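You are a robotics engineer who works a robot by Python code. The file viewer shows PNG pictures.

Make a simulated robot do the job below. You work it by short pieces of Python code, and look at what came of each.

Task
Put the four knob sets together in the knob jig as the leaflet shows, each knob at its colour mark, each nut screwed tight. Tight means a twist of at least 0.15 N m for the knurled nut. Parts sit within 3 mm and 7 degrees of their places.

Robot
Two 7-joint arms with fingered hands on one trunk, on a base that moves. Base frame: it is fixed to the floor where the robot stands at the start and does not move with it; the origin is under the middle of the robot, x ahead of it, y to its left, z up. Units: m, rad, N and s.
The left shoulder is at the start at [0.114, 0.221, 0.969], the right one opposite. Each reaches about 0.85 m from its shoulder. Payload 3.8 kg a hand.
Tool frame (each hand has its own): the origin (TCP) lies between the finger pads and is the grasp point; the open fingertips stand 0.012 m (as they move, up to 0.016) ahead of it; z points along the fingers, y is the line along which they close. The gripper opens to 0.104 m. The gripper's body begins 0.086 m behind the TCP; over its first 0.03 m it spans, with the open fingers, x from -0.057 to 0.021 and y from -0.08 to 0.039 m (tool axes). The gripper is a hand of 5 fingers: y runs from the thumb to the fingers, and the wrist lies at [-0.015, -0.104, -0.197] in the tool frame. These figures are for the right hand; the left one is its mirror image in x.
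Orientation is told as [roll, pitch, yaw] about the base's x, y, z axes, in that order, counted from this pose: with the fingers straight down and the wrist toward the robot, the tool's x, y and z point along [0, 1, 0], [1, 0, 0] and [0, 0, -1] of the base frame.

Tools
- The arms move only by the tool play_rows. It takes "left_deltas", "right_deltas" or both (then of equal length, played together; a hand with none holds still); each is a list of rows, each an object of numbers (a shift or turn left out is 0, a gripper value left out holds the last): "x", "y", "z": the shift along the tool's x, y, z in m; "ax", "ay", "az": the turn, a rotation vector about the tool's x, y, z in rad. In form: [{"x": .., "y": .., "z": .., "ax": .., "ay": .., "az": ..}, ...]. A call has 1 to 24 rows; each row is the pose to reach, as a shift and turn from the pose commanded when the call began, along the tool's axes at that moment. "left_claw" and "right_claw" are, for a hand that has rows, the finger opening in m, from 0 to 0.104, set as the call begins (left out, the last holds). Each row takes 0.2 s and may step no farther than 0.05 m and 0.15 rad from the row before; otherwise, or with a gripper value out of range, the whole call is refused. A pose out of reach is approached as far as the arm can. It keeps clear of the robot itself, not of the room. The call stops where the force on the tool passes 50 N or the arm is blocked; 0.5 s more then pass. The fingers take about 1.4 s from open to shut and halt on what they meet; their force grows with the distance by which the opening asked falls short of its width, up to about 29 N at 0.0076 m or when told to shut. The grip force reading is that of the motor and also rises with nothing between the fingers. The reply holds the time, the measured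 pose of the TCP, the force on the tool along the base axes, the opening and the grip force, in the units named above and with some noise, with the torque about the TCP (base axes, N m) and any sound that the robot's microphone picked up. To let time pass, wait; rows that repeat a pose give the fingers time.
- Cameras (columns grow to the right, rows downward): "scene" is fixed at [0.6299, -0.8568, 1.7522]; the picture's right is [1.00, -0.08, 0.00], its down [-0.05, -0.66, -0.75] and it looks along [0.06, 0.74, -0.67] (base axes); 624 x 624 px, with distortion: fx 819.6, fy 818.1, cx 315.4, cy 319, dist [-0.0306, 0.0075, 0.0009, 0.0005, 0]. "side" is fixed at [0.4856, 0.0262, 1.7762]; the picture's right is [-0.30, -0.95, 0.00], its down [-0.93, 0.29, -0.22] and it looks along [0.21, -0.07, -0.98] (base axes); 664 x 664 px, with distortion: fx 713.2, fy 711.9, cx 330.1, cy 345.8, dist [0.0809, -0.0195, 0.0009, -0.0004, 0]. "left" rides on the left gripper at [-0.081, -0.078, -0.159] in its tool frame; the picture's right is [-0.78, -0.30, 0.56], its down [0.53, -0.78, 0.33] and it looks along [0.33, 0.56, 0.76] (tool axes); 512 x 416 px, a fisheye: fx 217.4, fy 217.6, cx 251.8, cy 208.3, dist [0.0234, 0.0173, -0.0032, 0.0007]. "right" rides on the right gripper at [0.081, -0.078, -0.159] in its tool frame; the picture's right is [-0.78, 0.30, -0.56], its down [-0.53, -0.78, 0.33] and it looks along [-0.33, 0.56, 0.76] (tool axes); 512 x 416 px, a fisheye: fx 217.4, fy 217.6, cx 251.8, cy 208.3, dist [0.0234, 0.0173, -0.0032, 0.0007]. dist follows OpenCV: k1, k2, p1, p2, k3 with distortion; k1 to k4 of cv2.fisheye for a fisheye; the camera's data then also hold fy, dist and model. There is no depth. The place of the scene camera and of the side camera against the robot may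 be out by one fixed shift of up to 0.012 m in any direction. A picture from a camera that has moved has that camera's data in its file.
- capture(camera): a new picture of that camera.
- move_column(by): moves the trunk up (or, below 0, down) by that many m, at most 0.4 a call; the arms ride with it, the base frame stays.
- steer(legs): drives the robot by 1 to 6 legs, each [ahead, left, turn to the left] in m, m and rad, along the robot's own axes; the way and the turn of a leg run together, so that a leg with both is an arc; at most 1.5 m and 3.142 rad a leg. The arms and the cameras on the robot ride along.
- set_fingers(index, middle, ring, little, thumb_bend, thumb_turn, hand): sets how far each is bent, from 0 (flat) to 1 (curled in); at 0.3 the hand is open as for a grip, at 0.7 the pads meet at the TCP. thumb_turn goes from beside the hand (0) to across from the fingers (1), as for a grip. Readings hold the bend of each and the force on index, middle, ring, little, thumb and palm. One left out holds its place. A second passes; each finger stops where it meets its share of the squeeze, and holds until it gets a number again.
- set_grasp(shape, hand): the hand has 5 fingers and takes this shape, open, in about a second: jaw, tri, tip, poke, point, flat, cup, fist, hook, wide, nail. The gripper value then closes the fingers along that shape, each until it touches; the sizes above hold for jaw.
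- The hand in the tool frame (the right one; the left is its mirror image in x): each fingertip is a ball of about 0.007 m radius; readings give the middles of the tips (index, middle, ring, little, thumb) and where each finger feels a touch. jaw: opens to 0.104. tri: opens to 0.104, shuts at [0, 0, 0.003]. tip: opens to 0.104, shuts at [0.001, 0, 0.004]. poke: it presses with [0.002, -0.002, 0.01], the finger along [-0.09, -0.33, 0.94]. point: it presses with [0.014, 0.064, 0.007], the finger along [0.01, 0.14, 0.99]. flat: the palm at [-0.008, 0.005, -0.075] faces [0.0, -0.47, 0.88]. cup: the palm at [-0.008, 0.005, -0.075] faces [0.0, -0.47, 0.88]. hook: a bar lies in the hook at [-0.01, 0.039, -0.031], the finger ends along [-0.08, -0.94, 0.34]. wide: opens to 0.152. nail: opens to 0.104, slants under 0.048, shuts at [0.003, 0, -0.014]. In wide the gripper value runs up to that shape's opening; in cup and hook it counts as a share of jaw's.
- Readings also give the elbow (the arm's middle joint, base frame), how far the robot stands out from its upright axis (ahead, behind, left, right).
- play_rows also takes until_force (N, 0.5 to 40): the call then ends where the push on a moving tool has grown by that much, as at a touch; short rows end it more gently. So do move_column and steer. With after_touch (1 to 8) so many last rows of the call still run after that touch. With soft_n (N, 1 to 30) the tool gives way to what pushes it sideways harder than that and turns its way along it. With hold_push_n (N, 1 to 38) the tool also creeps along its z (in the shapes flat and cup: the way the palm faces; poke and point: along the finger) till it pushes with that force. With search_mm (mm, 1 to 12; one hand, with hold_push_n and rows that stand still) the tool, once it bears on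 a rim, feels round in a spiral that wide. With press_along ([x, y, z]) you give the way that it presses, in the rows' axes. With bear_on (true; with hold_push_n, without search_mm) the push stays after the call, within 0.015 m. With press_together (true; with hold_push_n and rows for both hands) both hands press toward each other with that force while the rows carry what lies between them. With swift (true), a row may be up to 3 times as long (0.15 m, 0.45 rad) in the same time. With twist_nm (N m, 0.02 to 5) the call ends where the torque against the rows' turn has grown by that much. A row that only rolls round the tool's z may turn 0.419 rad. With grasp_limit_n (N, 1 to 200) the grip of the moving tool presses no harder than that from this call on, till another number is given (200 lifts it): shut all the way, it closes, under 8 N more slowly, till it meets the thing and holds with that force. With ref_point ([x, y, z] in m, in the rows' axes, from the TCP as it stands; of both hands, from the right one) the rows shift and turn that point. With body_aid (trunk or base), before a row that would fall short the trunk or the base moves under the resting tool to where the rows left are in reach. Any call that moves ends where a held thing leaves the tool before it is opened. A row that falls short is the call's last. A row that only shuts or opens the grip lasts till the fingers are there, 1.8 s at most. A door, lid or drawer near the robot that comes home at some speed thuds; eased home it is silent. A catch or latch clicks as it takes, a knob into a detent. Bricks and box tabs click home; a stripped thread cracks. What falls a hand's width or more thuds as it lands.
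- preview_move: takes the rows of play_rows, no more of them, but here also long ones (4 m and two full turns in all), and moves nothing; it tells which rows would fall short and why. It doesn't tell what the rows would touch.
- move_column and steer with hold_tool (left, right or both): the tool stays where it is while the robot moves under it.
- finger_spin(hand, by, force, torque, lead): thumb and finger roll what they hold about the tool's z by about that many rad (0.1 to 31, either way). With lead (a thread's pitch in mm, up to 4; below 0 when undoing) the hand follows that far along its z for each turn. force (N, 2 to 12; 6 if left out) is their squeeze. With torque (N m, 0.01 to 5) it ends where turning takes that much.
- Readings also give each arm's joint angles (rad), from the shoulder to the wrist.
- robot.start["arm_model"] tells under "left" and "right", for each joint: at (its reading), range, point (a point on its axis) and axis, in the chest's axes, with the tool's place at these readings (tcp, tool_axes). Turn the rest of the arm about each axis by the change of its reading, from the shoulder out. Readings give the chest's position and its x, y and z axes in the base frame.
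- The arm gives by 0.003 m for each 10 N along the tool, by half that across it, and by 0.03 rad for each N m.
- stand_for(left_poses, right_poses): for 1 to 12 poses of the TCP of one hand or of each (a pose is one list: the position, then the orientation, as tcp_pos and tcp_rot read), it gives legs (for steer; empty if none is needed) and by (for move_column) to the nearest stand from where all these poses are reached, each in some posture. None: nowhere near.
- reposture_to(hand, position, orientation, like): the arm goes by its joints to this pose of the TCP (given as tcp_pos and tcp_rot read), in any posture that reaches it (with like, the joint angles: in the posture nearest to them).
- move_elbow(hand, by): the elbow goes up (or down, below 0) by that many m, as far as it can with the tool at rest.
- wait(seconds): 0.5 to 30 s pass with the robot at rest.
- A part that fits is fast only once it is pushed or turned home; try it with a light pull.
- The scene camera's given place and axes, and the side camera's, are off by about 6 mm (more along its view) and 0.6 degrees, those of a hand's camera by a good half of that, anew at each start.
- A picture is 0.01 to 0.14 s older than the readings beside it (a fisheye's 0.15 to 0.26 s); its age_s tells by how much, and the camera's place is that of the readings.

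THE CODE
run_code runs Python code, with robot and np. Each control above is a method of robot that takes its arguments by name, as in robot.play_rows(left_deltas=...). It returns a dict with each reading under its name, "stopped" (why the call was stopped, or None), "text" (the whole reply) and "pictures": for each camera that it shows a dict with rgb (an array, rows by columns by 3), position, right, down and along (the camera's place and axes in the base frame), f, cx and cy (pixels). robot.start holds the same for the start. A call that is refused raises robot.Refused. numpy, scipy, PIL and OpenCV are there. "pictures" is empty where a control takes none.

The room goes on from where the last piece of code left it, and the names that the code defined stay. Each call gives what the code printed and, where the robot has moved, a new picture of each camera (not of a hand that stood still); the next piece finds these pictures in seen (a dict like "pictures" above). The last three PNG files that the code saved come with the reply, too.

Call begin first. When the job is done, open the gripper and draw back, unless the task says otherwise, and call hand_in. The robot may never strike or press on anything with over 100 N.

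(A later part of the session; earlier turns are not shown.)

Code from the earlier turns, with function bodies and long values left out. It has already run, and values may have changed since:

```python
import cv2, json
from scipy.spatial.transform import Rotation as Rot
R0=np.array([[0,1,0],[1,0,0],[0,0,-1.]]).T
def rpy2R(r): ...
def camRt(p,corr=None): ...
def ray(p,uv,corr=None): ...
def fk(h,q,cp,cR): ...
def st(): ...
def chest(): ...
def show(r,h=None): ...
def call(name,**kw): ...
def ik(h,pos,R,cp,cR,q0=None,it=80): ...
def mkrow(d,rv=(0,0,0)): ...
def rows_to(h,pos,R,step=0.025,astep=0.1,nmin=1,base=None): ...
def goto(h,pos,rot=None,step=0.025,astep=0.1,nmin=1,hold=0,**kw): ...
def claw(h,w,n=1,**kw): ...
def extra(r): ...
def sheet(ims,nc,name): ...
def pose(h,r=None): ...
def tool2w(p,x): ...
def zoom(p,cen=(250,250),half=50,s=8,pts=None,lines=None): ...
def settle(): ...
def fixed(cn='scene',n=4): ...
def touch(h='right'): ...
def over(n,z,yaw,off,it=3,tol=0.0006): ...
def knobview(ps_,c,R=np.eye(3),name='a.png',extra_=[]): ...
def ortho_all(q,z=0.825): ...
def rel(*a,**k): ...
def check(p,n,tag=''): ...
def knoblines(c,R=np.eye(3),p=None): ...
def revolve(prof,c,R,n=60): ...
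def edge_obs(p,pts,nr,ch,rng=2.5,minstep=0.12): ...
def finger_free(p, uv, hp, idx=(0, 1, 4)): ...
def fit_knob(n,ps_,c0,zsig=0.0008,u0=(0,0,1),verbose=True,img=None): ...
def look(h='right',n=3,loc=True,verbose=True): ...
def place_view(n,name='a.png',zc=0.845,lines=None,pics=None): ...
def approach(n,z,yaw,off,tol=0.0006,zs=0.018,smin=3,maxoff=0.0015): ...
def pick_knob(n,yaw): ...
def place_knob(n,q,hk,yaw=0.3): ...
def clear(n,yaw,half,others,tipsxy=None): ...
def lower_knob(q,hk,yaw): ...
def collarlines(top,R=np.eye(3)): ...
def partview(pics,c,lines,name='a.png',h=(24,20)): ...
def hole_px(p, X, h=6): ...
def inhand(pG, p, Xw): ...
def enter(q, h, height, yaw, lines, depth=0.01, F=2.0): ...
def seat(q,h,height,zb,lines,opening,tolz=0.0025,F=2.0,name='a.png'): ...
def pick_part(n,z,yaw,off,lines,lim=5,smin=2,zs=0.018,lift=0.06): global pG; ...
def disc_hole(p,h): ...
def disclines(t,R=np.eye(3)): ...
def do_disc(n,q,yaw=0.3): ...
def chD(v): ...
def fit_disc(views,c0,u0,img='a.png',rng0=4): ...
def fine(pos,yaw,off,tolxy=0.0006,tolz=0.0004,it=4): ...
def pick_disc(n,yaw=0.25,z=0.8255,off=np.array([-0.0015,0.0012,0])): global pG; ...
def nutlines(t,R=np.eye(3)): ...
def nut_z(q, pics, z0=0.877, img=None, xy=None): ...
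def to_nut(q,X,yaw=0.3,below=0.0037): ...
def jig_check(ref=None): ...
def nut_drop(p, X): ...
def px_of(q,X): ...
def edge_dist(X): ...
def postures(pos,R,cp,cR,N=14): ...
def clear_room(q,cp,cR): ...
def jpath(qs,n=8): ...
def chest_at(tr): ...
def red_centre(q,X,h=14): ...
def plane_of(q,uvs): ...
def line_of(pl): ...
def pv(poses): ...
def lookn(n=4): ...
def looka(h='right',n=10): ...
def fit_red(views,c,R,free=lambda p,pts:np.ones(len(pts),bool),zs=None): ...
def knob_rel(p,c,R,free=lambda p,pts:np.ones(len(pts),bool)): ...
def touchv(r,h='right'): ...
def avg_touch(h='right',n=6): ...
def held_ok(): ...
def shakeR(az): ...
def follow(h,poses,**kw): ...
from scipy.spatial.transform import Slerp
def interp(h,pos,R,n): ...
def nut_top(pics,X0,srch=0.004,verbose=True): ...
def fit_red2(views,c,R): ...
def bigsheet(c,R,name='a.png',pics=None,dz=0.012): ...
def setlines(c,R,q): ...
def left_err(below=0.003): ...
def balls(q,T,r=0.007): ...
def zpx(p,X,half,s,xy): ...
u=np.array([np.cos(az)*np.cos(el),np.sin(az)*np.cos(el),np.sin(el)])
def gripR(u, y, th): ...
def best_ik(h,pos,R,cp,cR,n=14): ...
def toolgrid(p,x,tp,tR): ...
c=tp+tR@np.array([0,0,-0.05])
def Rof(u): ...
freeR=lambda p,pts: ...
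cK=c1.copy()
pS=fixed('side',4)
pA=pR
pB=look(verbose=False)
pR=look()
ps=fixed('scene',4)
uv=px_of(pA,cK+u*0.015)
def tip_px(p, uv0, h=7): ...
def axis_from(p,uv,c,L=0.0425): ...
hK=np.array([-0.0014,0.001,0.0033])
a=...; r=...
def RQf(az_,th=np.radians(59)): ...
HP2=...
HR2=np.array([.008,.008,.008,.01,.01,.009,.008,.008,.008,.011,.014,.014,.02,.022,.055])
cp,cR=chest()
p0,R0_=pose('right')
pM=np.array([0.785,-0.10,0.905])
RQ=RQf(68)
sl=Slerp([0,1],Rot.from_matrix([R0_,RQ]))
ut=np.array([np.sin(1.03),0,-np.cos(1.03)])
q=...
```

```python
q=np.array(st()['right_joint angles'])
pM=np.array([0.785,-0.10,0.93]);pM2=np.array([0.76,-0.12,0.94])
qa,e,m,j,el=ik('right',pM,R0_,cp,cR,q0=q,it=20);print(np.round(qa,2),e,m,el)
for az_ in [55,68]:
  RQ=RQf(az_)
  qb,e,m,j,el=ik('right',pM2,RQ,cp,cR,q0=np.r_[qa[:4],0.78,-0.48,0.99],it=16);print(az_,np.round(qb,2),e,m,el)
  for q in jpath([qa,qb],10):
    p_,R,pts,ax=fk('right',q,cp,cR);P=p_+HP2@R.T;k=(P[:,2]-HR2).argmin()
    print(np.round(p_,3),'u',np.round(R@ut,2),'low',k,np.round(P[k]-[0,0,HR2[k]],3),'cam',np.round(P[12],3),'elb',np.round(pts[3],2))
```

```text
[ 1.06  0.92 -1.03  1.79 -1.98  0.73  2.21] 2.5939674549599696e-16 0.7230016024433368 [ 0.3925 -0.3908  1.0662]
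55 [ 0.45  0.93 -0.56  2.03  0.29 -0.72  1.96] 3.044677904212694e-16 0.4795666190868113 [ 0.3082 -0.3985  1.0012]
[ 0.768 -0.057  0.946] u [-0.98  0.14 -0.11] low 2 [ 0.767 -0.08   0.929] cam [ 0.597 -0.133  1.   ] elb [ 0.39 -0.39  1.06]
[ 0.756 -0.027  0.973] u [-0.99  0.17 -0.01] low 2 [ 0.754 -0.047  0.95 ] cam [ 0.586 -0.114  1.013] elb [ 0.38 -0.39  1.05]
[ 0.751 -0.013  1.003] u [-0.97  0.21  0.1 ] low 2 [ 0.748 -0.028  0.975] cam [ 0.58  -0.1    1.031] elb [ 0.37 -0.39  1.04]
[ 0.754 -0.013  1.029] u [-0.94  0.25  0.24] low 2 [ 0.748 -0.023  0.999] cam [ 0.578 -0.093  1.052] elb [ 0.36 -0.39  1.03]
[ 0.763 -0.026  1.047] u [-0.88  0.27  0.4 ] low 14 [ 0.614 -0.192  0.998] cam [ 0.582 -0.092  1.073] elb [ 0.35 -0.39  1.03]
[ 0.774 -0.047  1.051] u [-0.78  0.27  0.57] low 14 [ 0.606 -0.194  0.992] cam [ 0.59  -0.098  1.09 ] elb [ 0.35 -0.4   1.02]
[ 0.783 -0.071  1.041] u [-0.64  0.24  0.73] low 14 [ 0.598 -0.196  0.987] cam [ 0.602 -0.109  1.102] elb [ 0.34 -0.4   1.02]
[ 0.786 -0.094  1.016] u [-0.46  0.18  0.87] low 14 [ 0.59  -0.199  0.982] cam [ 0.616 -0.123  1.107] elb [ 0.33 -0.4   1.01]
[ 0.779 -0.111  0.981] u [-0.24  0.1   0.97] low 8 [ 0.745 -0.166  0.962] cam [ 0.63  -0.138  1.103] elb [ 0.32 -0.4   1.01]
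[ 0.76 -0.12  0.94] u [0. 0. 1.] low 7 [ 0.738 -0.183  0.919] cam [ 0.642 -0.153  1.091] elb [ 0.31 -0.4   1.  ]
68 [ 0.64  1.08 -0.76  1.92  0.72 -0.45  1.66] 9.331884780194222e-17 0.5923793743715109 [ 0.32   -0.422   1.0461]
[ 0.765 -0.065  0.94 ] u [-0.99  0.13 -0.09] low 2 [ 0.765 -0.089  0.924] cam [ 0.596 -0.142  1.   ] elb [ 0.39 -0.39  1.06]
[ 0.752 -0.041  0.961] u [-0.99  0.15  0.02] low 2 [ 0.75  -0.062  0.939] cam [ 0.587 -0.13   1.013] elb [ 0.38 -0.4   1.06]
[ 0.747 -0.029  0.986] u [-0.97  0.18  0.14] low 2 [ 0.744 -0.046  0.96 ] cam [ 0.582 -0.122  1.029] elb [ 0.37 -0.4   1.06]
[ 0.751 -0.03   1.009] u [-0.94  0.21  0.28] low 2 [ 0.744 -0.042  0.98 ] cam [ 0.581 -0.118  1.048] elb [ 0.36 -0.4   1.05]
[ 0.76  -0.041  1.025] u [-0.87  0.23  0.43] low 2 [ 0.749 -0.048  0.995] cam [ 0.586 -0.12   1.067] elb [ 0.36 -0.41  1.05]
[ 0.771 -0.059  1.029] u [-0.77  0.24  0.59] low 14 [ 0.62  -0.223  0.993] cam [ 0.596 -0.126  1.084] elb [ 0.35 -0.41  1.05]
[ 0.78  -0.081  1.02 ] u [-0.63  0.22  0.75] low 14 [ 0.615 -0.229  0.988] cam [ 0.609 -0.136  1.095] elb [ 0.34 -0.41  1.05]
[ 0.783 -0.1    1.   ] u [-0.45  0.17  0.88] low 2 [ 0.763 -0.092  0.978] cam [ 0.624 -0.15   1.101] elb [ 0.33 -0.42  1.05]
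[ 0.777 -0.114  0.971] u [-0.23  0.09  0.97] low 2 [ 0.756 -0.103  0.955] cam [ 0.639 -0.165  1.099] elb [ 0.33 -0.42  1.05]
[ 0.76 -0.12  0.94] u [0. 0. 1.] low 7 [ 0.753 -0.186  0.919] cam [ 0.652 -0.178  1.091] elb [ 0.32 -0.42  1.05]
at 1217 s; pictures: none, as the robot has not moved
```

```python
r=goto('right',[0.79,-0.075,0.90],None,step=0.008)
r=goto('right',[0.79,-0.10,0.905],None,step=0.008);r=settle()
q=look(verbose=False);a=tip_px(q,a);ut=axis_from(q,a,tool2w(q,hK))@q['vt'][1];print(np.round(a,2),'th %.1f'%np.degrees(np.arctan2(ut[0],-ut[2])),r['right_finger forces'],r['right_width'])
assert held_ok() and np.degrees(np.arctan2(ut[0],-ut[2]))<66
RQ=RQf(68);pM2=np.array([0.765,-0.12,0.92]);cp,cR=chest()
qa=np.array(st()['right_joint angles'])
qb,e,m,j,el=ik('right',pM2,RQ,cp,cR,q0=np.r_[qa[:4],0.78,-0.48,0.99],it=16);print(np.round(qa,2),np.round(qb,2),e,m,el)
def rpy_of(R): return [float(v) for v in Rot.from_matrix(R@R0.T).as_euler('xyz')]
r=call('reposture_to',hand='right',position=list(map(float,pM2)),orientation=rpy_of(RQ),like=list(map(float,qb)))
print(extra(r));r=settle();show(r,'right');print(touch())
pR=look();ps=fixed('scene',6);pS=fixed('side',6)
c=tool2w(pR,hK)
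bigsheet(c,np.eye(3),pics=(pR,ps,pS))
```

```text
[216.1  217.84] th 68.7 [6.9, 5.4, 0.0, 0.0, 10.0, 0.0] 0.0289
Traceback (most recent call last):
  File "code182", line 4, in <module>
    assert held_ok() and np.degrees(np.arctan2(ut[0],-ut[2]))<66
           ^^^^^^^^^^^^^^^^^^^^^^^^^^^^^^^^^^^^^^^^^^^^^^^^^^^^^
AssertionError
at 1220 s; pictures: scene, right, side
```

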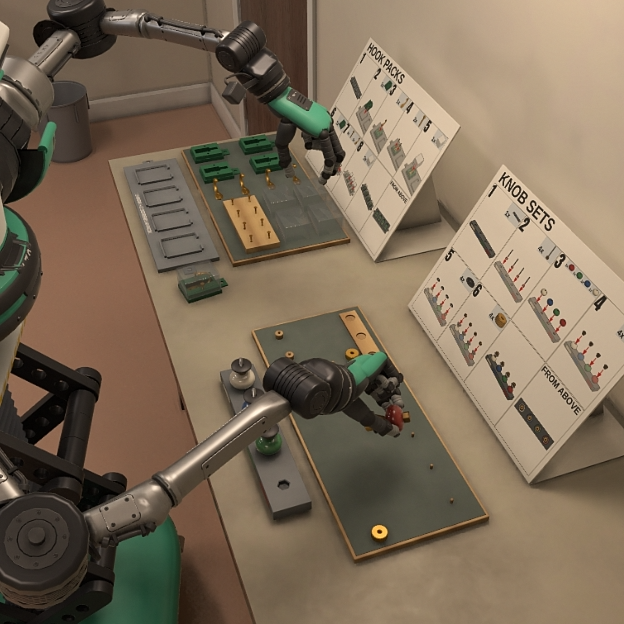

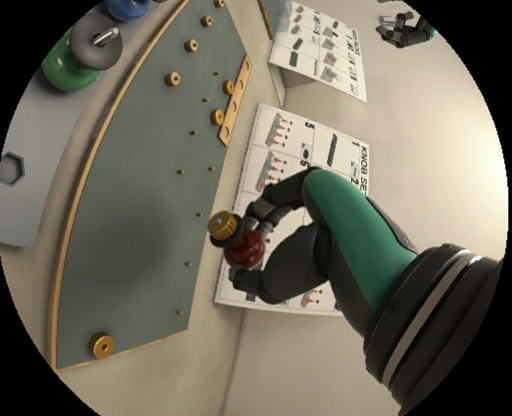

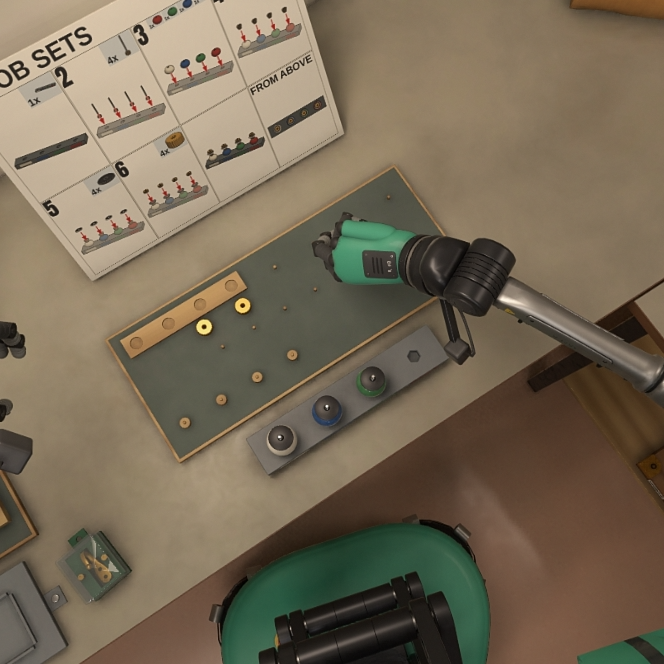

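```python
a=tip_px(q,(219,220),h=3);ut=axis_from(q,a,tool2w(q,hK))@q['vt'][1];print(np.round(a,2),'th %.1f'%np.degrees(np.arctan2(ut[0],-ut[2])))
sheet([zoom(k,uv,40,8) for k in (pR,q)],2,'a.png')
```

```text
[219.09 220.74] th 62.3
at 1220 s; pictures: a.png
```

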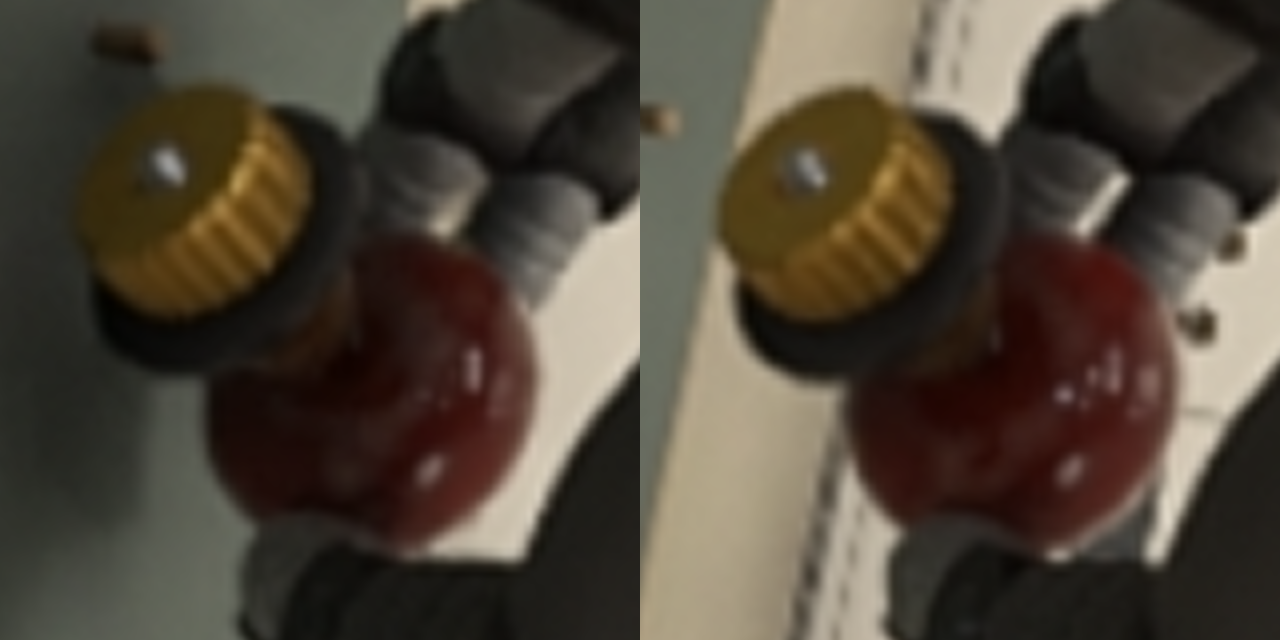

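```python
RQ=RQf(68);pM2=np.array([0.765,-0.12,0.92]);cp,cR=chest()
qa=np.array(st()['right_joint angles'])
qb,e,m,j,el=ik('right',pM2,RQ,cp,cR,q0=np.r_[qa[:4],0.78,-0.48,0.99],it=16);print(np.round(qa,2),np.round(qb,2),e,m,el)
def rpy_of(R): return [float(v) for v in Rot.from_matrix(R@R0.T).as_euler('xyz')]
r=call('reposture_to',hand='right',position=list(map(float,pM2)),orientation=rpy_of(RQ),like=list(map(float,qb)))
print(extra(r));r=settle();show(r,'right');print(touch())
pR=look();ps=fixed('scene',6);pS=fixed('side',6)
c=tool2w(pR,hK)
bigsheet(c,np.eye(3),pics=(pR,ps,pS))
```

```text
[ 1.03  0.89 -1.05  1.74 -1.99  0.68  2.19] [ 0.62  1.04 -0.77  1.87  0.7  -0.41  1.63] 2.186345126873734e-16 0.6482292175251798 [ 0.3217 -0.4153  1.0365]
Traceback (most recent call last):
  File "code184", line 5, in <module>
    r=call('reposture_to',hand='right',position=list(map(float,pM2)),orientation=rpy_of(RQ),like=list(map(float,qb)))
  File "code5", line 22, in call
    r=getattr(robot,name)(**kw)
Refused: it found no way there; nothing moved
at 1220 s; pictures: scene, side
```

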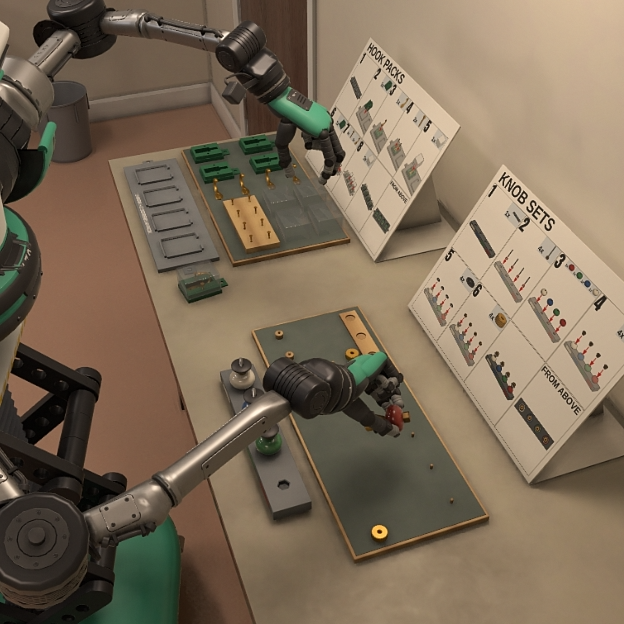

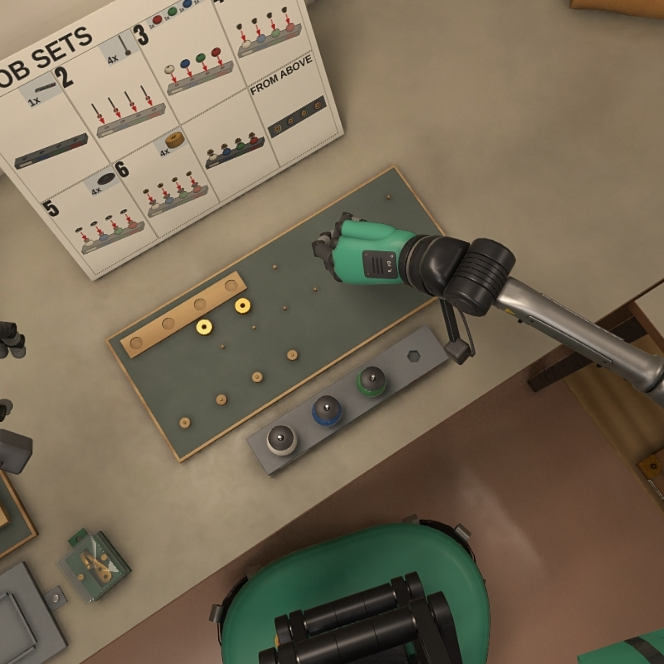

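```python
def pos_ik(q,pos,cp,cR):
    q=np.array(q,float)
    for k in range(30):
        p_,R,pts,ax=fk('right',q,cp,cR);J=np.cross(ax,p_-pts).T[:,:4];q[:4]+=J.T@np.linalg.solve(J@J.T+1e-6*np.eye(3),pos-p_)
    return q
pa=pose('right')[0]
W=[qa,np.r_[qa[:4]*.8+qb[:4]*.2,-1.3,0.35,1.9],np.r_[qa[:4]*.6+qb[:4]*.4,-0.6,0.0,1.7],np.r_[qa[:4]*.3+qb[:4]*.7,0.1,-0.3,1.6],qb]
Q=jpath(W,6);poses=[];prev=pose('right')[1]
for i,q_ in enumerate(Q):
    s=(i+1)/len(Q);pp=pa+(pM2-pa)*s+[0,0,0.03*np.sin(np.pi*s)];q_=pos_ik(q_,pp,cp,cR);p_,R,pts,ax=fk('right',q_,cp,cR);P=p_+HP2@R.T;k=(P[:,2]-HR2).argmin()
    poses.append((pp,R));da=np.linalg.norm(Rot.from_matrix(R@prev.T).as_rotvec());prev=R
    print(i,np.round(q_,2),'da %.2f'%da,'u',np.round(R@ut,2),'low',k,np.round(P[k]-[0,0,HR2[k]],3),'cam',np.round(P[12],3),'wr %.3f'%P[14][2])
print(pv(poses))
```

```text
0 [ 1.02  0.91 -1.04  1.73 -1.88  0.62  2.14] da 0.08 u [-0.96  0.13 -0.23] low 0 [ 0.788 -0.078  0.896] cam [ 0.615 -0.16   0.972] wr 1.061
1 [ 1.    0.94 -1.03  1.72 -1.76  0.57  2.09] da 0.09 u [-0.97  0.16 -0.21] low 2 [ 0.787 -0.125  0.901] cam [ 0.614 -0.164  0.973] wr 1.058
2 [ 0.99  0.96 -1.02  1.72 -1.65  0.51  2.04] da 0.09 u [-0.96  0.19 -0.18] low 2 [ 0.786 -0.125  0.903] cam [ 0.612 -0.168  0.973] wr 1.054
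3 [ 0.97  0.98 -1.01  1.72 -1.53  0.46  2.  ] da 0.09 u [-0.96  0.22 -0.16] low 2 [ 0.784 -0.125  0.905] cam [ 0.611 -0.17   0.973] wr 1.048
4 [ 0.95  0.99 -1.    1.72 -1.42  0.4   1.95] da 0.09 u [-0.96  0.25 -0.13] low 2 [ 0.783 -0.125  0.907] cam [ 0.608 -0.17   0.973] wr 1.042
5 [ 0.92  1.01 -1.    1.72 -1.3   0.35  1.9 ] da 0.09 u [-0.95  0.29 -0.1 ] low 2 [ 0.781 -0.125  0.909] cam [ 0.606 -0.17   0.973] wr 1.036
6 [ 0.9   1.03 -0.99  1.73 -1.18  0.29  1.87] da 0.10 u [-0.94  0.34 -0.05] low 2 [ 0.779 -0.124  0.911] cam [ 0.603 -0.167  0.974] wr 1.029
7 [ 0.88  1.04 -0.99  1.74 -1.07  0.23  1.83] da 0.10 u [-0.93  0.38  0.01] low 2 [ 0.776 -0.123  0.912] cam [ 0.6   -0.163  0.976] wr 1.023
8 [ 0.85  1.05 -0.99  1.75 -0.95  0.18  1.8 ] da 0.10 u [-0.91  0.42  0.07] low 2 [ 0.774 -0.122  0.913] cam [ 0.598 -0.159  0.979] wr 1.017
9 [ 0.83  1.06 -0.98  1.77 -0.83  0.12  1.77] da 0.10 u [-0.88  0.45  0.13] low 2 [ 0.772 -0.121  0.914] cam [ 0.596 -0.154  0.983] wr 1.012
10 [ 0.81  1.07 -0.98  1.79 -0.72  0.06  1.73] da 0.10 u [-0.85  0.49  0.2 ] low 2 [ 0.769 -0.12   0.914] cam [ 0.594 -0.149  0.988] wr 1.008
11 [ 0.79  1.07 -0.97  1.81 -0.6   0.    1.7 ] da 0.10 u [-0.81  0.51  0.28] low 2 [ 0.767 -0.119  0.915] cam [ 0.593 -0.144  0.994] wr 1.005
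12 [ 0.77  1.07 -0.96  1.83 -0.48 -0.05  1.68] da 0.12 u [-0.77  0.53  0.37] low 2 [ 0.764 -0.117  0.915] cam [ 0.593 -0.14   1.002] wr 1.003
13 [ 0.75  1.07 -0.94  1.85 -0.37 -0.1   1.67] da 0.11 u [-0.72  0.53  0.46] low 2 [ 0.761 -0.116  0.915] cam [ 0.595 -0.136  1.011] wr 1.003
14 [ 0.73  1.07 -0.93  1.86 -0.25 -0.15  1.65] da 0.11 u [-0.66  0.53  0.54] low 2 [ 0.759 -0.114  0.915] cam [ 0.597 -0.134  1.02 ] wr 1.003
15 [ 0.71  1.07 -0.91  1.88 -0.13 -0.2   1.63] da 0.11 u [-0.59  0.51  0.62] low 2 [ 0.756 -0.113  0.915] cam [ 0.601 -0.133  1.029] wr 1.004
16 [ 0.7   1.07 -0.89  1.89 -0.02 -0.25  1.62] da 0.11 u [-0.52  0.49  0.7 ] low 2 [ 0.754 -0.112  0.915] cam [ 0.605 -0.132  1.038] wr 1.007
17 [ 0.69  1.07 -0.88  1.9   0.1  -0.3   1.6 ] da 0.11 u [-0.44  0.46  0.77] low 2 [ 0.752 -0.111  0.915] cam [ 0.611 -0.133  1.047] wr 1.010
18 [ 0.68  1.06 -0.86  1.9   0.2  -0.32  1.61] da 0.11 u [-0.37  0.41  0.83] low 2 [ 0.75  -0.11   0.914] cam [ 0.618 -0.138  1.054] wr 1.010
19 [ 0.66  1.06 -0.84  1.9   0.3  -0.34  1.61] da 0.11 u [-0.3   0.35  0.89] low 2 [ 0.748 -0.109  0.913] cam [ 0.625 -0.145  1.06 ] wr 1.010
20 [ 0.65  1.05 -0.82  1.89  0.4  -0.36  1.62] da 0.11 u [-0.23  0.28  0.93] low 2 [ 0.746 -0.108  0.913] cam [ 0.632 -0.152  1.065] wr 1.011
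21 [ 0.64  1.05 -0.8   1.89  0.5  -0.37  1.62] da 0.11 u [-0.15  0.21  0.97] low 2 [ 0.745 -0.108  0.912] cam [ 0.64  -0.16   1.068] wr 1.010
22 [ 0.63  1.04 -0.79  1.88  0.6  -0.39  1.63] da 0.11 u [-0.07  0.14  0.99] low 7 [ 0.762 -0.186  0.907] cam [ 0.649 -0.169  1.071] wr 1.010
23 [ 0.62  1.04 -0.77  1.87  0.7  -0.41  1.63] da 0.11 u [0.01 0.06 1.  ] low 7 [ 0.758 -0.186  0.899] cam [ 0.657 -0.178  1.071] wr 1.009
every row is in reach
at 1220 s; pictures: scene, side
```

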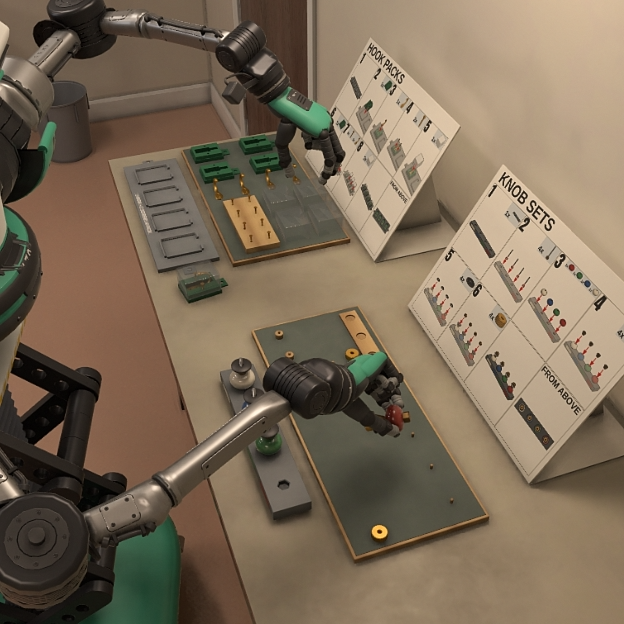

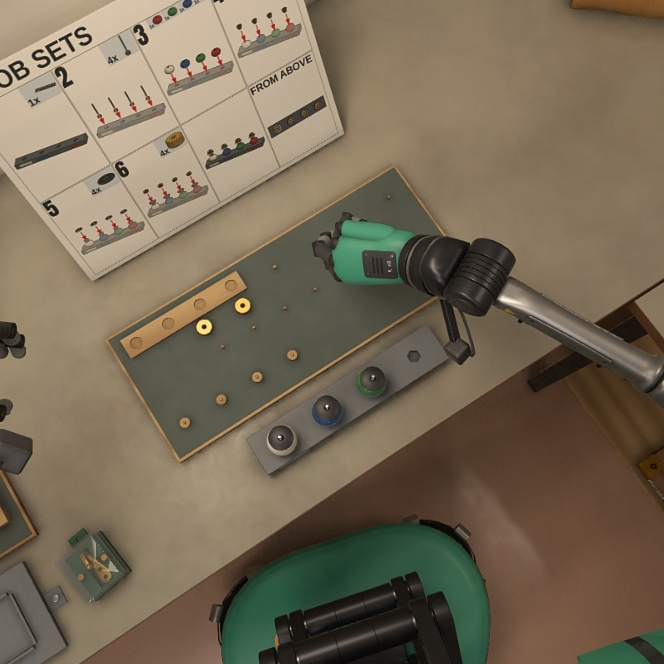

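```python
def half_steps(P):
    out=[];p0,R0_=pose('right')
    for pos,R in P:
        out.append(((p0+pos)/2,Slerp([0,1],Rot.from_matrix([R0_,R]))(0.5).as_matrix()));out.append((pos,R));p0,R0_=pos,R
    return out
for a_,b_ in [(0,9),(9,16),(16,24)]:
    r=follow('right',half_steps(poses[a_:b_]));print(r['stopped'],extra(r));show(r,'right')
    if r['stopped'] or not held_ok(): break
r=settle();print(touch())
pR=look();ps=fixed('scene',6);pS=fixed('side',6)
c=tool2w(pR,hK)
bigsheet(c,np.eye(3),pics=(pR,ps,pS))
```

```text
None ["right joints allow a turn about the tool's z of: [0.0, -4.538]"]
t=1224.1 stopped=None
 right pos [ 0.7819 -0.1082  0.939 ] rot [-0.389 -0.699  1.064] F [-0.4, 0.1, -0.1] M [-0.01, -0.05, -0.01] w 0.0289 gf 10.7 ff [6.5, 5.2, 0.0, 0.1, 10.4, 0.1] q [ 0.69  0.98 -0.77  1.76 -1.23  0.26  1.99]
None ["right joints allow a turn about the tool's z of: [2.793, -0.175]"]
t=1227.7 stopped=None
 right pos [ 0.7736 -0.112   0.9441] rot [ 0.479 -0.689  0.108] F [0.5, 0.4, -1.7] M [0.01, 0.01, 0.02] w 0.0291 gf 10.8 ff [4.8, 3.9, 0.0, 0.0, 9.9, 0.0] q [ 1.11  1.15 -1.38  1.88 -0.63 -0.26  2.29]
None ["right joints allow a turn about the tool's z of: [2.967, -6.283]"]
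t=1231.5 stopped=None
 right pos [ 0.7656 -0.1192  0.9231] rot [ 1.036  0.    -0.385] F [0.3, 0.8, -1.4] M [0.0, -0.01, 0.0] w 0.0294 gf 11.1 ff [7.0, 5.7, 0.0, 0.0, 10.3, 0.0] q [ 1.3   1.17 -1.6   1.87  0.18 -0.28  2.46]
right_touch: [[0.0055, 0.017, 0.0048], [-0.0052, 0.0172, 0.0039], -, -, [0.0011, -0.0208, 0.0045]]
loc (4, 73) e [-1.66 -0.3  -0.83  2.02 -0.59  0.18] med px 0.06 bad ['P3']
at 1232 s; pictures: scene, right, side, a.png
```

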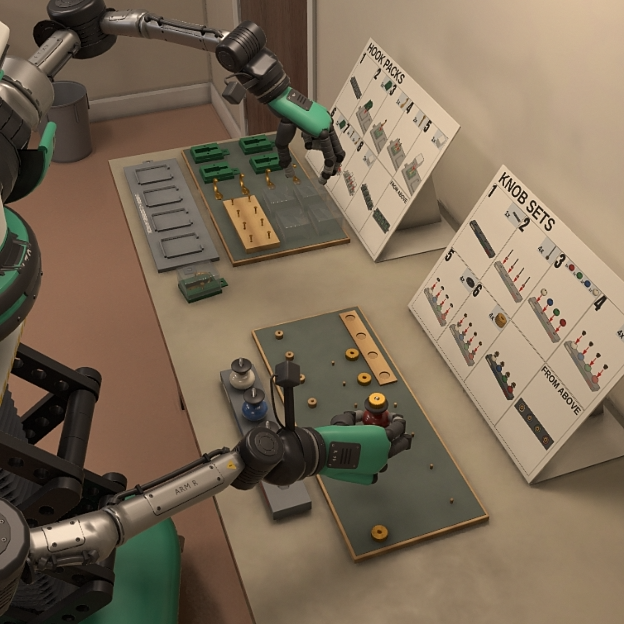

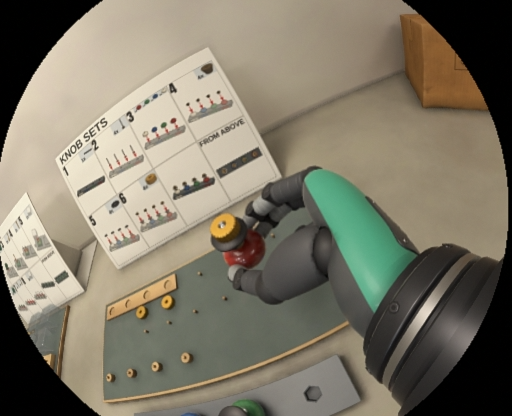

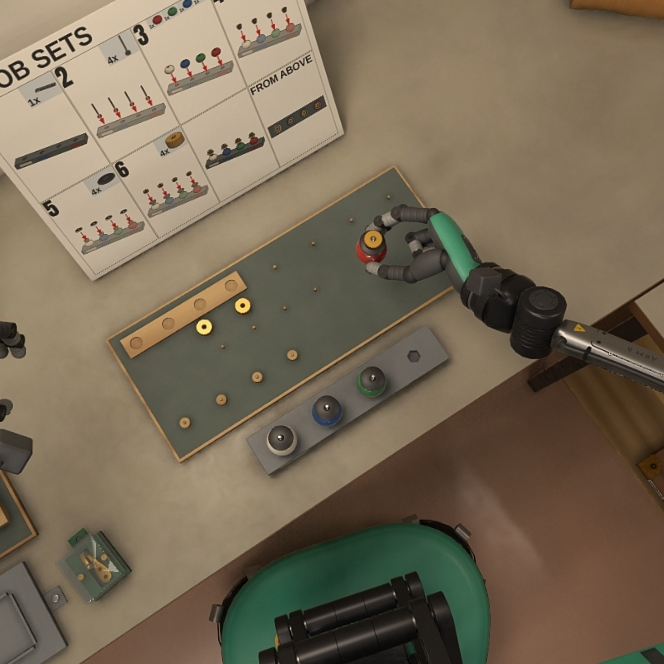

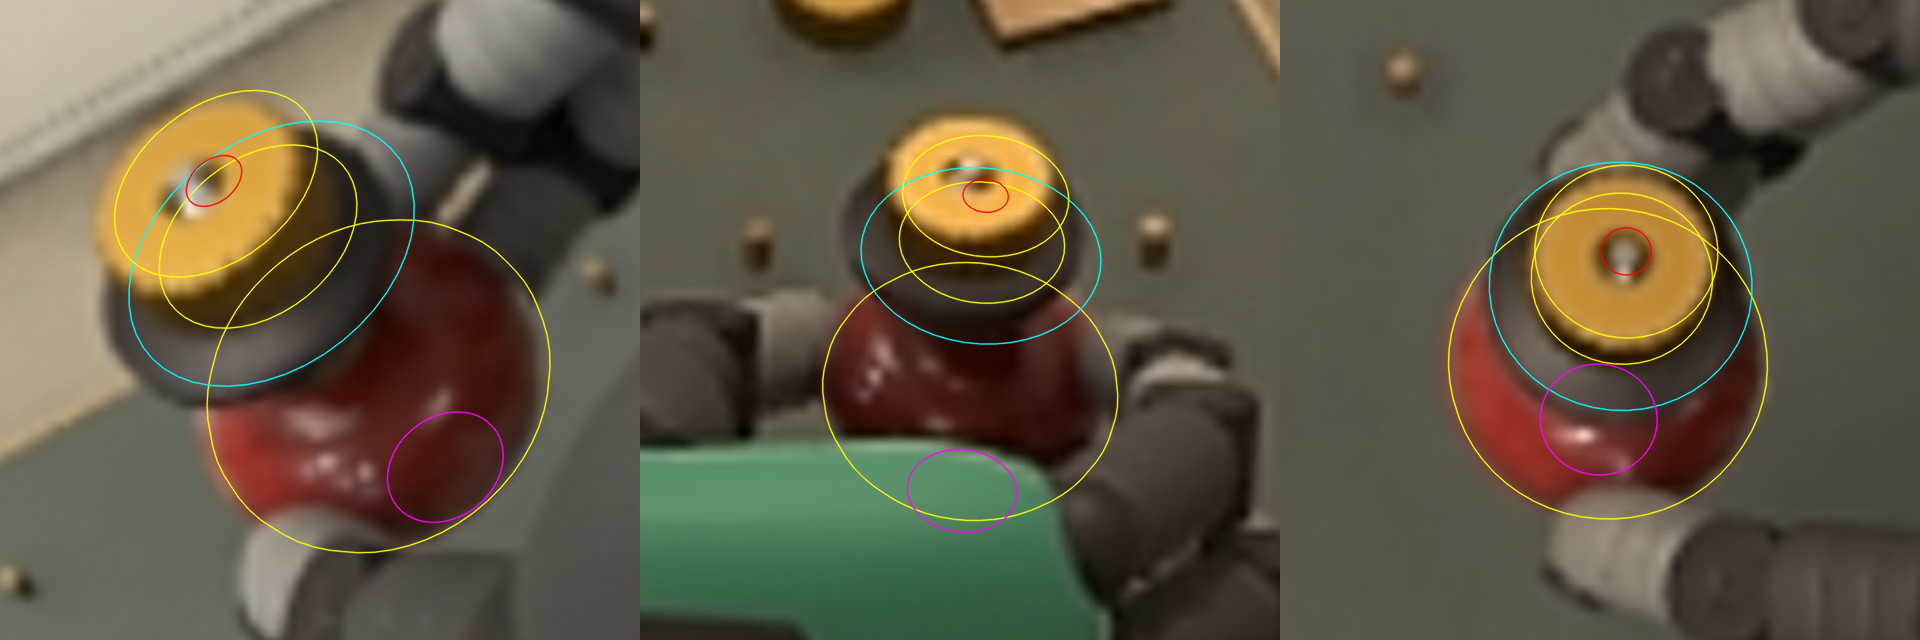

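```python
camL=np.array([-0.081,-0.078,-0.159])
HPL=HP2*[-1,1,1]
cS=np.array([0.74,-0.13,0.965])
RLv=rpy2R([0,-0.8,-0.25]);azv=np.radians(-42)
camP=cS-0.115*np.array([np.cos(azv),np.sin(azv),0])+[0,0,0.005]
pLv=camP-RLv@camL;print('left tcp',np.round(pLv,3),'cam',np.round(camP,3))
cp,cR=chest();qL,e,m,j,el=ik('left',pLv,RLv,cp,cR,it=20);print(np.round(qL,2),e,m,el)
PL=pLv+HPL@RLv.T;PR_=cS+HP2@RQ.T
D=np.linalg.norm(PL[:,None]-PR_[None],axis=2)-HR2[:,None]-HR2[None];print('min gap',D.min(),np.unravel_index(D.argmin(),D.shape),'zmin',(PL[:,2]-HR2).min())
d=(cS-[0,0,0.02]-camP)@RLv;d/=np.linalg.norm(d);cam=np.array([[-0.78,-0.30,0.56],[0.53,-0.78,0.33],[0.33,0.56,0.76]])@d;th=np.arccos(cam[2]);print('px',252+217*th*cam[0]/np.hypot(*cam[:2]),208+217*th*cam[1]/np.hypot(*cam[:2]))
rows=[mkrow(*rows_to('left',p_,R_)[:2]) for p_,R_ in interp('left',pLv+[0,0.03,0.03],RLv,12)]
print([l for l in robot.preview_move(left_deltas=rows)['text'].split('\n') if 'fingertips' not in l])
```

```text
left tcp [ 0.838 -0.016  0.915] cam [ 0.655 -0.053  0.97 ]
[ 1.44  0.31 -1.82  1.46 -0.3  -0.96  1.9 ] 4.672382610592642e-16 0.713018250390647 [0.5014 0.3298 1.0936]
min gap 0.06291778227748135 (np.int64(12), np.int64(2)) zmin 0.8868050325487603
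px 408.60642421874667 126.42362264280239
['every row is in reach']
at 1232 s; pictures: scene, side
```

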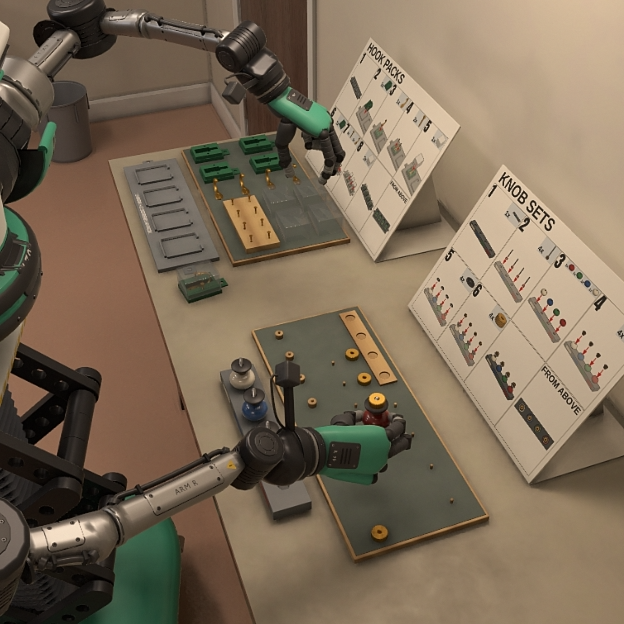

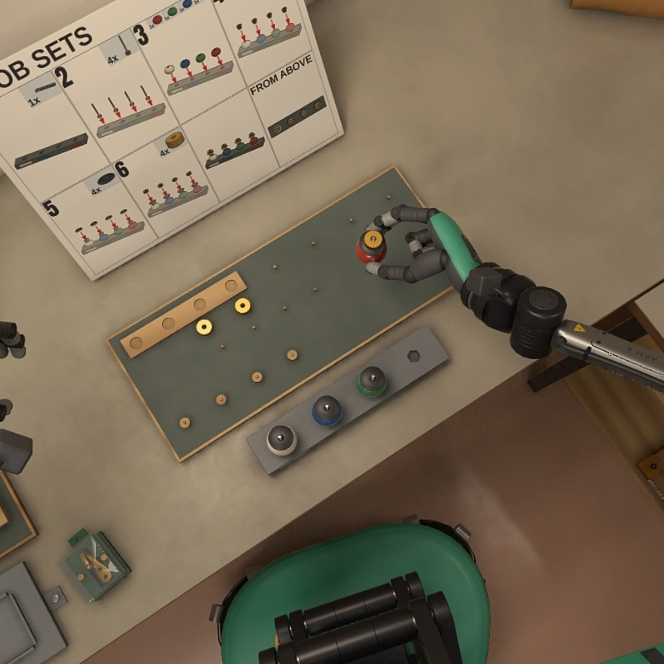

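```python
r=goto('right',cS-RQ@hK,RQ,step=0.008);assert held_ok()
r=goto('left',[0.76,0.14,1.03],RLv,step=0.025,left_claw=0.02)
r=goto('left',pLv+[0,0.03,0.03],RLv,step=0.02)
r=goto('left',pLv+[0,0,0.005],RLv,step=0.01,until_force=4);r=settle();show(r)
pR=look(n=6);pL=look('left',n=8);ps=fixed('scene',6);pS=fixed('side',6)
c=tool2w(pR,hK);print(c)
bigsheet(c,np.eye(3),pics=(pR,ps,pS))
sheet([zoom(pL,px_of(pL,c+[0,0,0.008]),90,6),zoom(pL,px_of(pL,c+[0,0,0.008]),90,5,lines=setlines(c,np.eye(3),pL))[:1,:1].repeat(1080,0).repeat(1,1)],2,'b.png')
```

```text
t=1241.0 stopped=None
 left pos [ 0.8379 -0.0146  0.9202] rot [-0.002 -0.798 -0.246] F [0.6, 0.1, 0.0] M [-0.01, 0.0, 0.02] w 0.0183 gf 0.1 ff [0.1, 0.1, 0.0, 0.0, 0.1, 0.1] q [ 1.47  0.31 -1.85  1.48 -0.27 -0.98  1.92]
 right pos [ 0.7387 -0.1319  0.9683] rot [ 1.036 -0.002 -0.385] F [0.3, 0.2, -1.1] M [0.0, 0.0, -0.04] w 0.0293 gf 10.9 ff [6.5, 6.8, 0.0, 0.0, 9.9, 0.1] q [ 1.46  1.31 -1.67  2.03  0.4  -0.31  2.29]
loc (4, 54) e [-1.52 -0.27 -0.86  3.83  1.33  0.84] med px 0.05 bad ['P3']
loc (3, 18) e [-1.51 -0.04  1.12  0.65 -0.17  0.53] med px 0.05 bad []
[ 0.7401 -0.1288  0.9662]
at 1241 s; pictures: scene, right, left, side, a.png, b.png
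```

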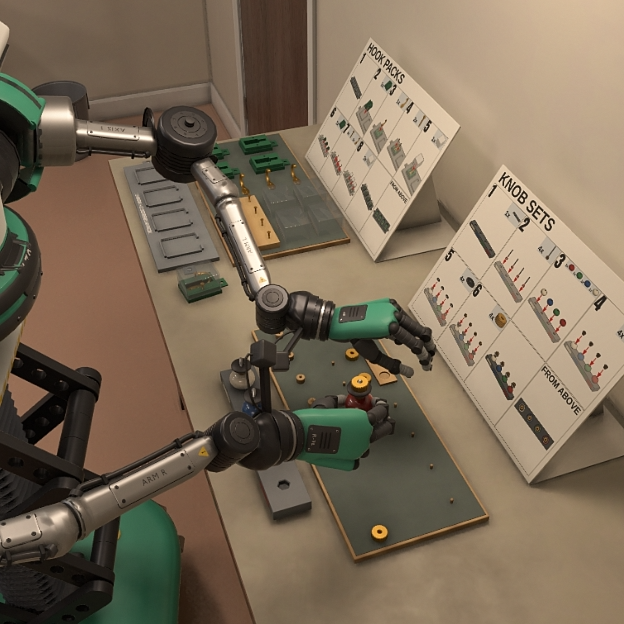

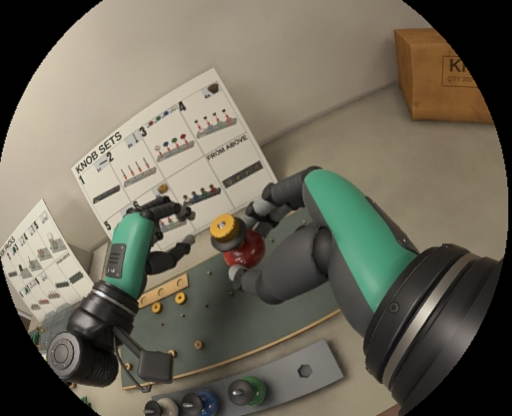

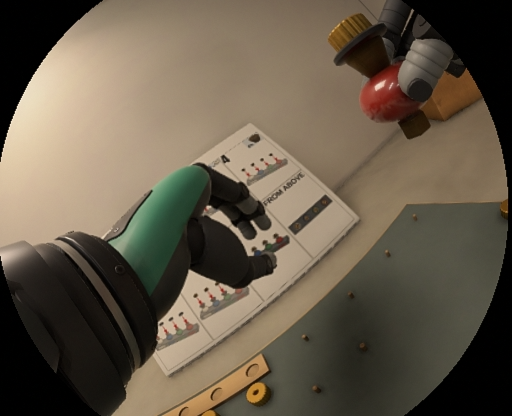

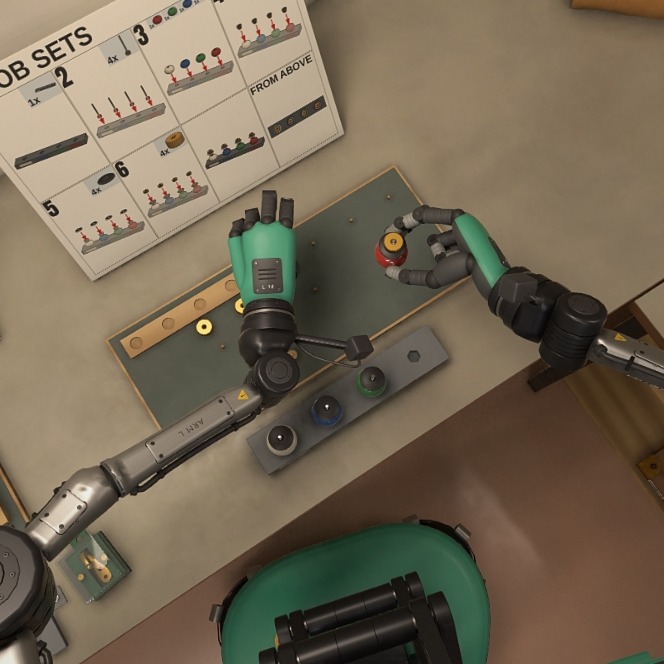

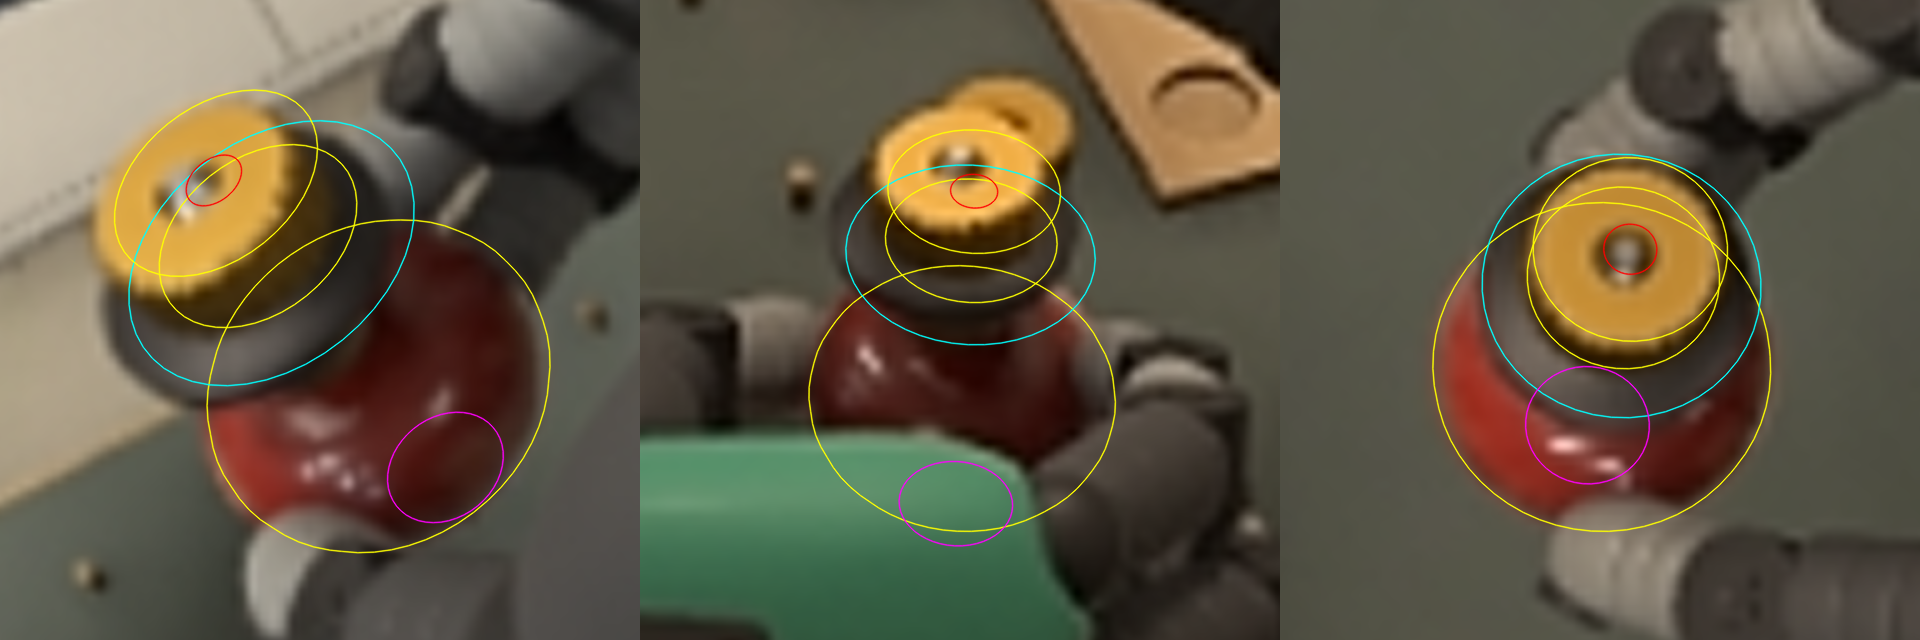

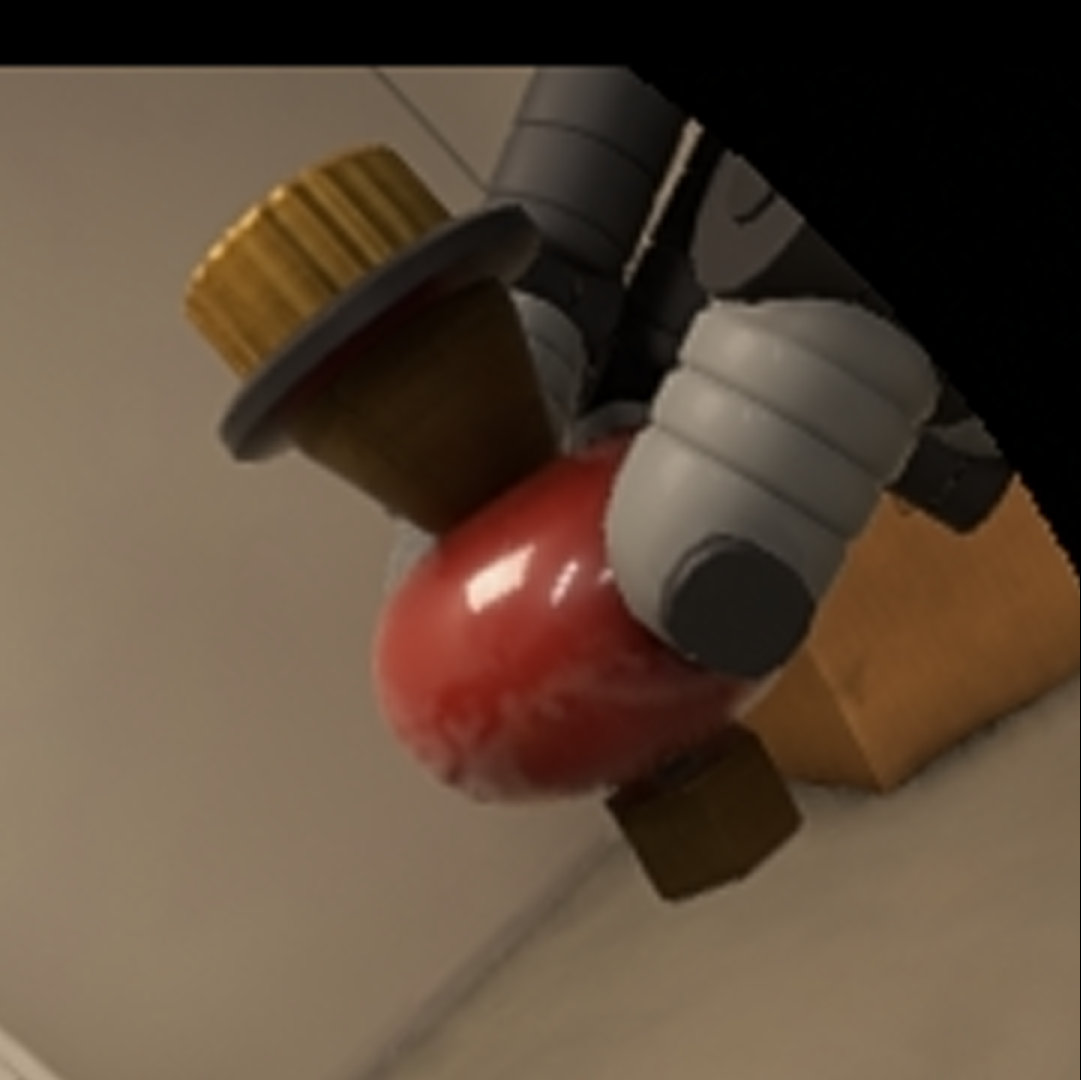

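```python
def facing(p,c,hw=0.03,zlo=-0.032,zhi=0.05,res=0.0001,gain=1.0):
    # picture laid on the upright plane through c that faces the camera
    t=camRt(p,p['corr'])[1];d=np.r_[(c-t)[:2],0];d/=np.linalg.norm(d);e=np.array([d[1],-d[0],0])
    xs=np.arange(-hw,hw,res);zs=np.arange(zhi,zlo,-res);G=c+xs[None,:,None]*e+zs[:,None,None]*np.array([0,0,1.])
    uv=px_of(p,G).astype(np.float32);src=p.get('f32',p['rgb'].astype(np.float32))
    im=cv2.remap(src,uv[...,0],uv[...,1],cv2.INTER_CUBIC);im=np.clip(255*(np.clip(im,0,255)/255)**gain,0,255).astype(np.uint8)
    def to(X):
        X=np.asarray(X);s=((c-t)@d)/((X-t)@d);Y=t+(X-t)*s[...,None]-c;return np.stack([(Y@e+hw)/res,(zhi-Y[...,2])/res],-1)
    return im,to,e,d
def draw(im,to,lines):
    im=im.copy()
    for L,col in lines: cv2.polylines(im,[np.round(to(L)*16).astype(np.int32)],False,col,1,cv2.LINE_AA,4)
    return im
def hexlines(b,R,ang,rc=0.00808,h=0.008):
    a=ang+np.arange(7)*np.pi/3;B=b+rc*(np.cos(a)[:,None]*R[:,0]+np.sin(a)[:,None]*R[:,1]);T=B+R[:,2]*h
    return [(B,(255,0,255)),(T,(255,0,255))]+[(np.array([B[i],T[i]]),(255,0,255)) for i in range(6)]
pL1=pL;pR1=pR;ps1=ps;pS1=pS
im,to,e_,d_=facing(pL,c,gain=0.6);print(e_,d_,camRt(pL,pL['corr'])[1])
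sheet([im,draw(im,to,setlines(c,np.eye(3),pL))],2,'a.png')
```

```text
[-0.6716 -0.7409  0.    ] [ 0.7409 -0.6716  0.    ] [ 0.6508 -0.0478  0.9744]
at 1241 s; pictures: a.png
```

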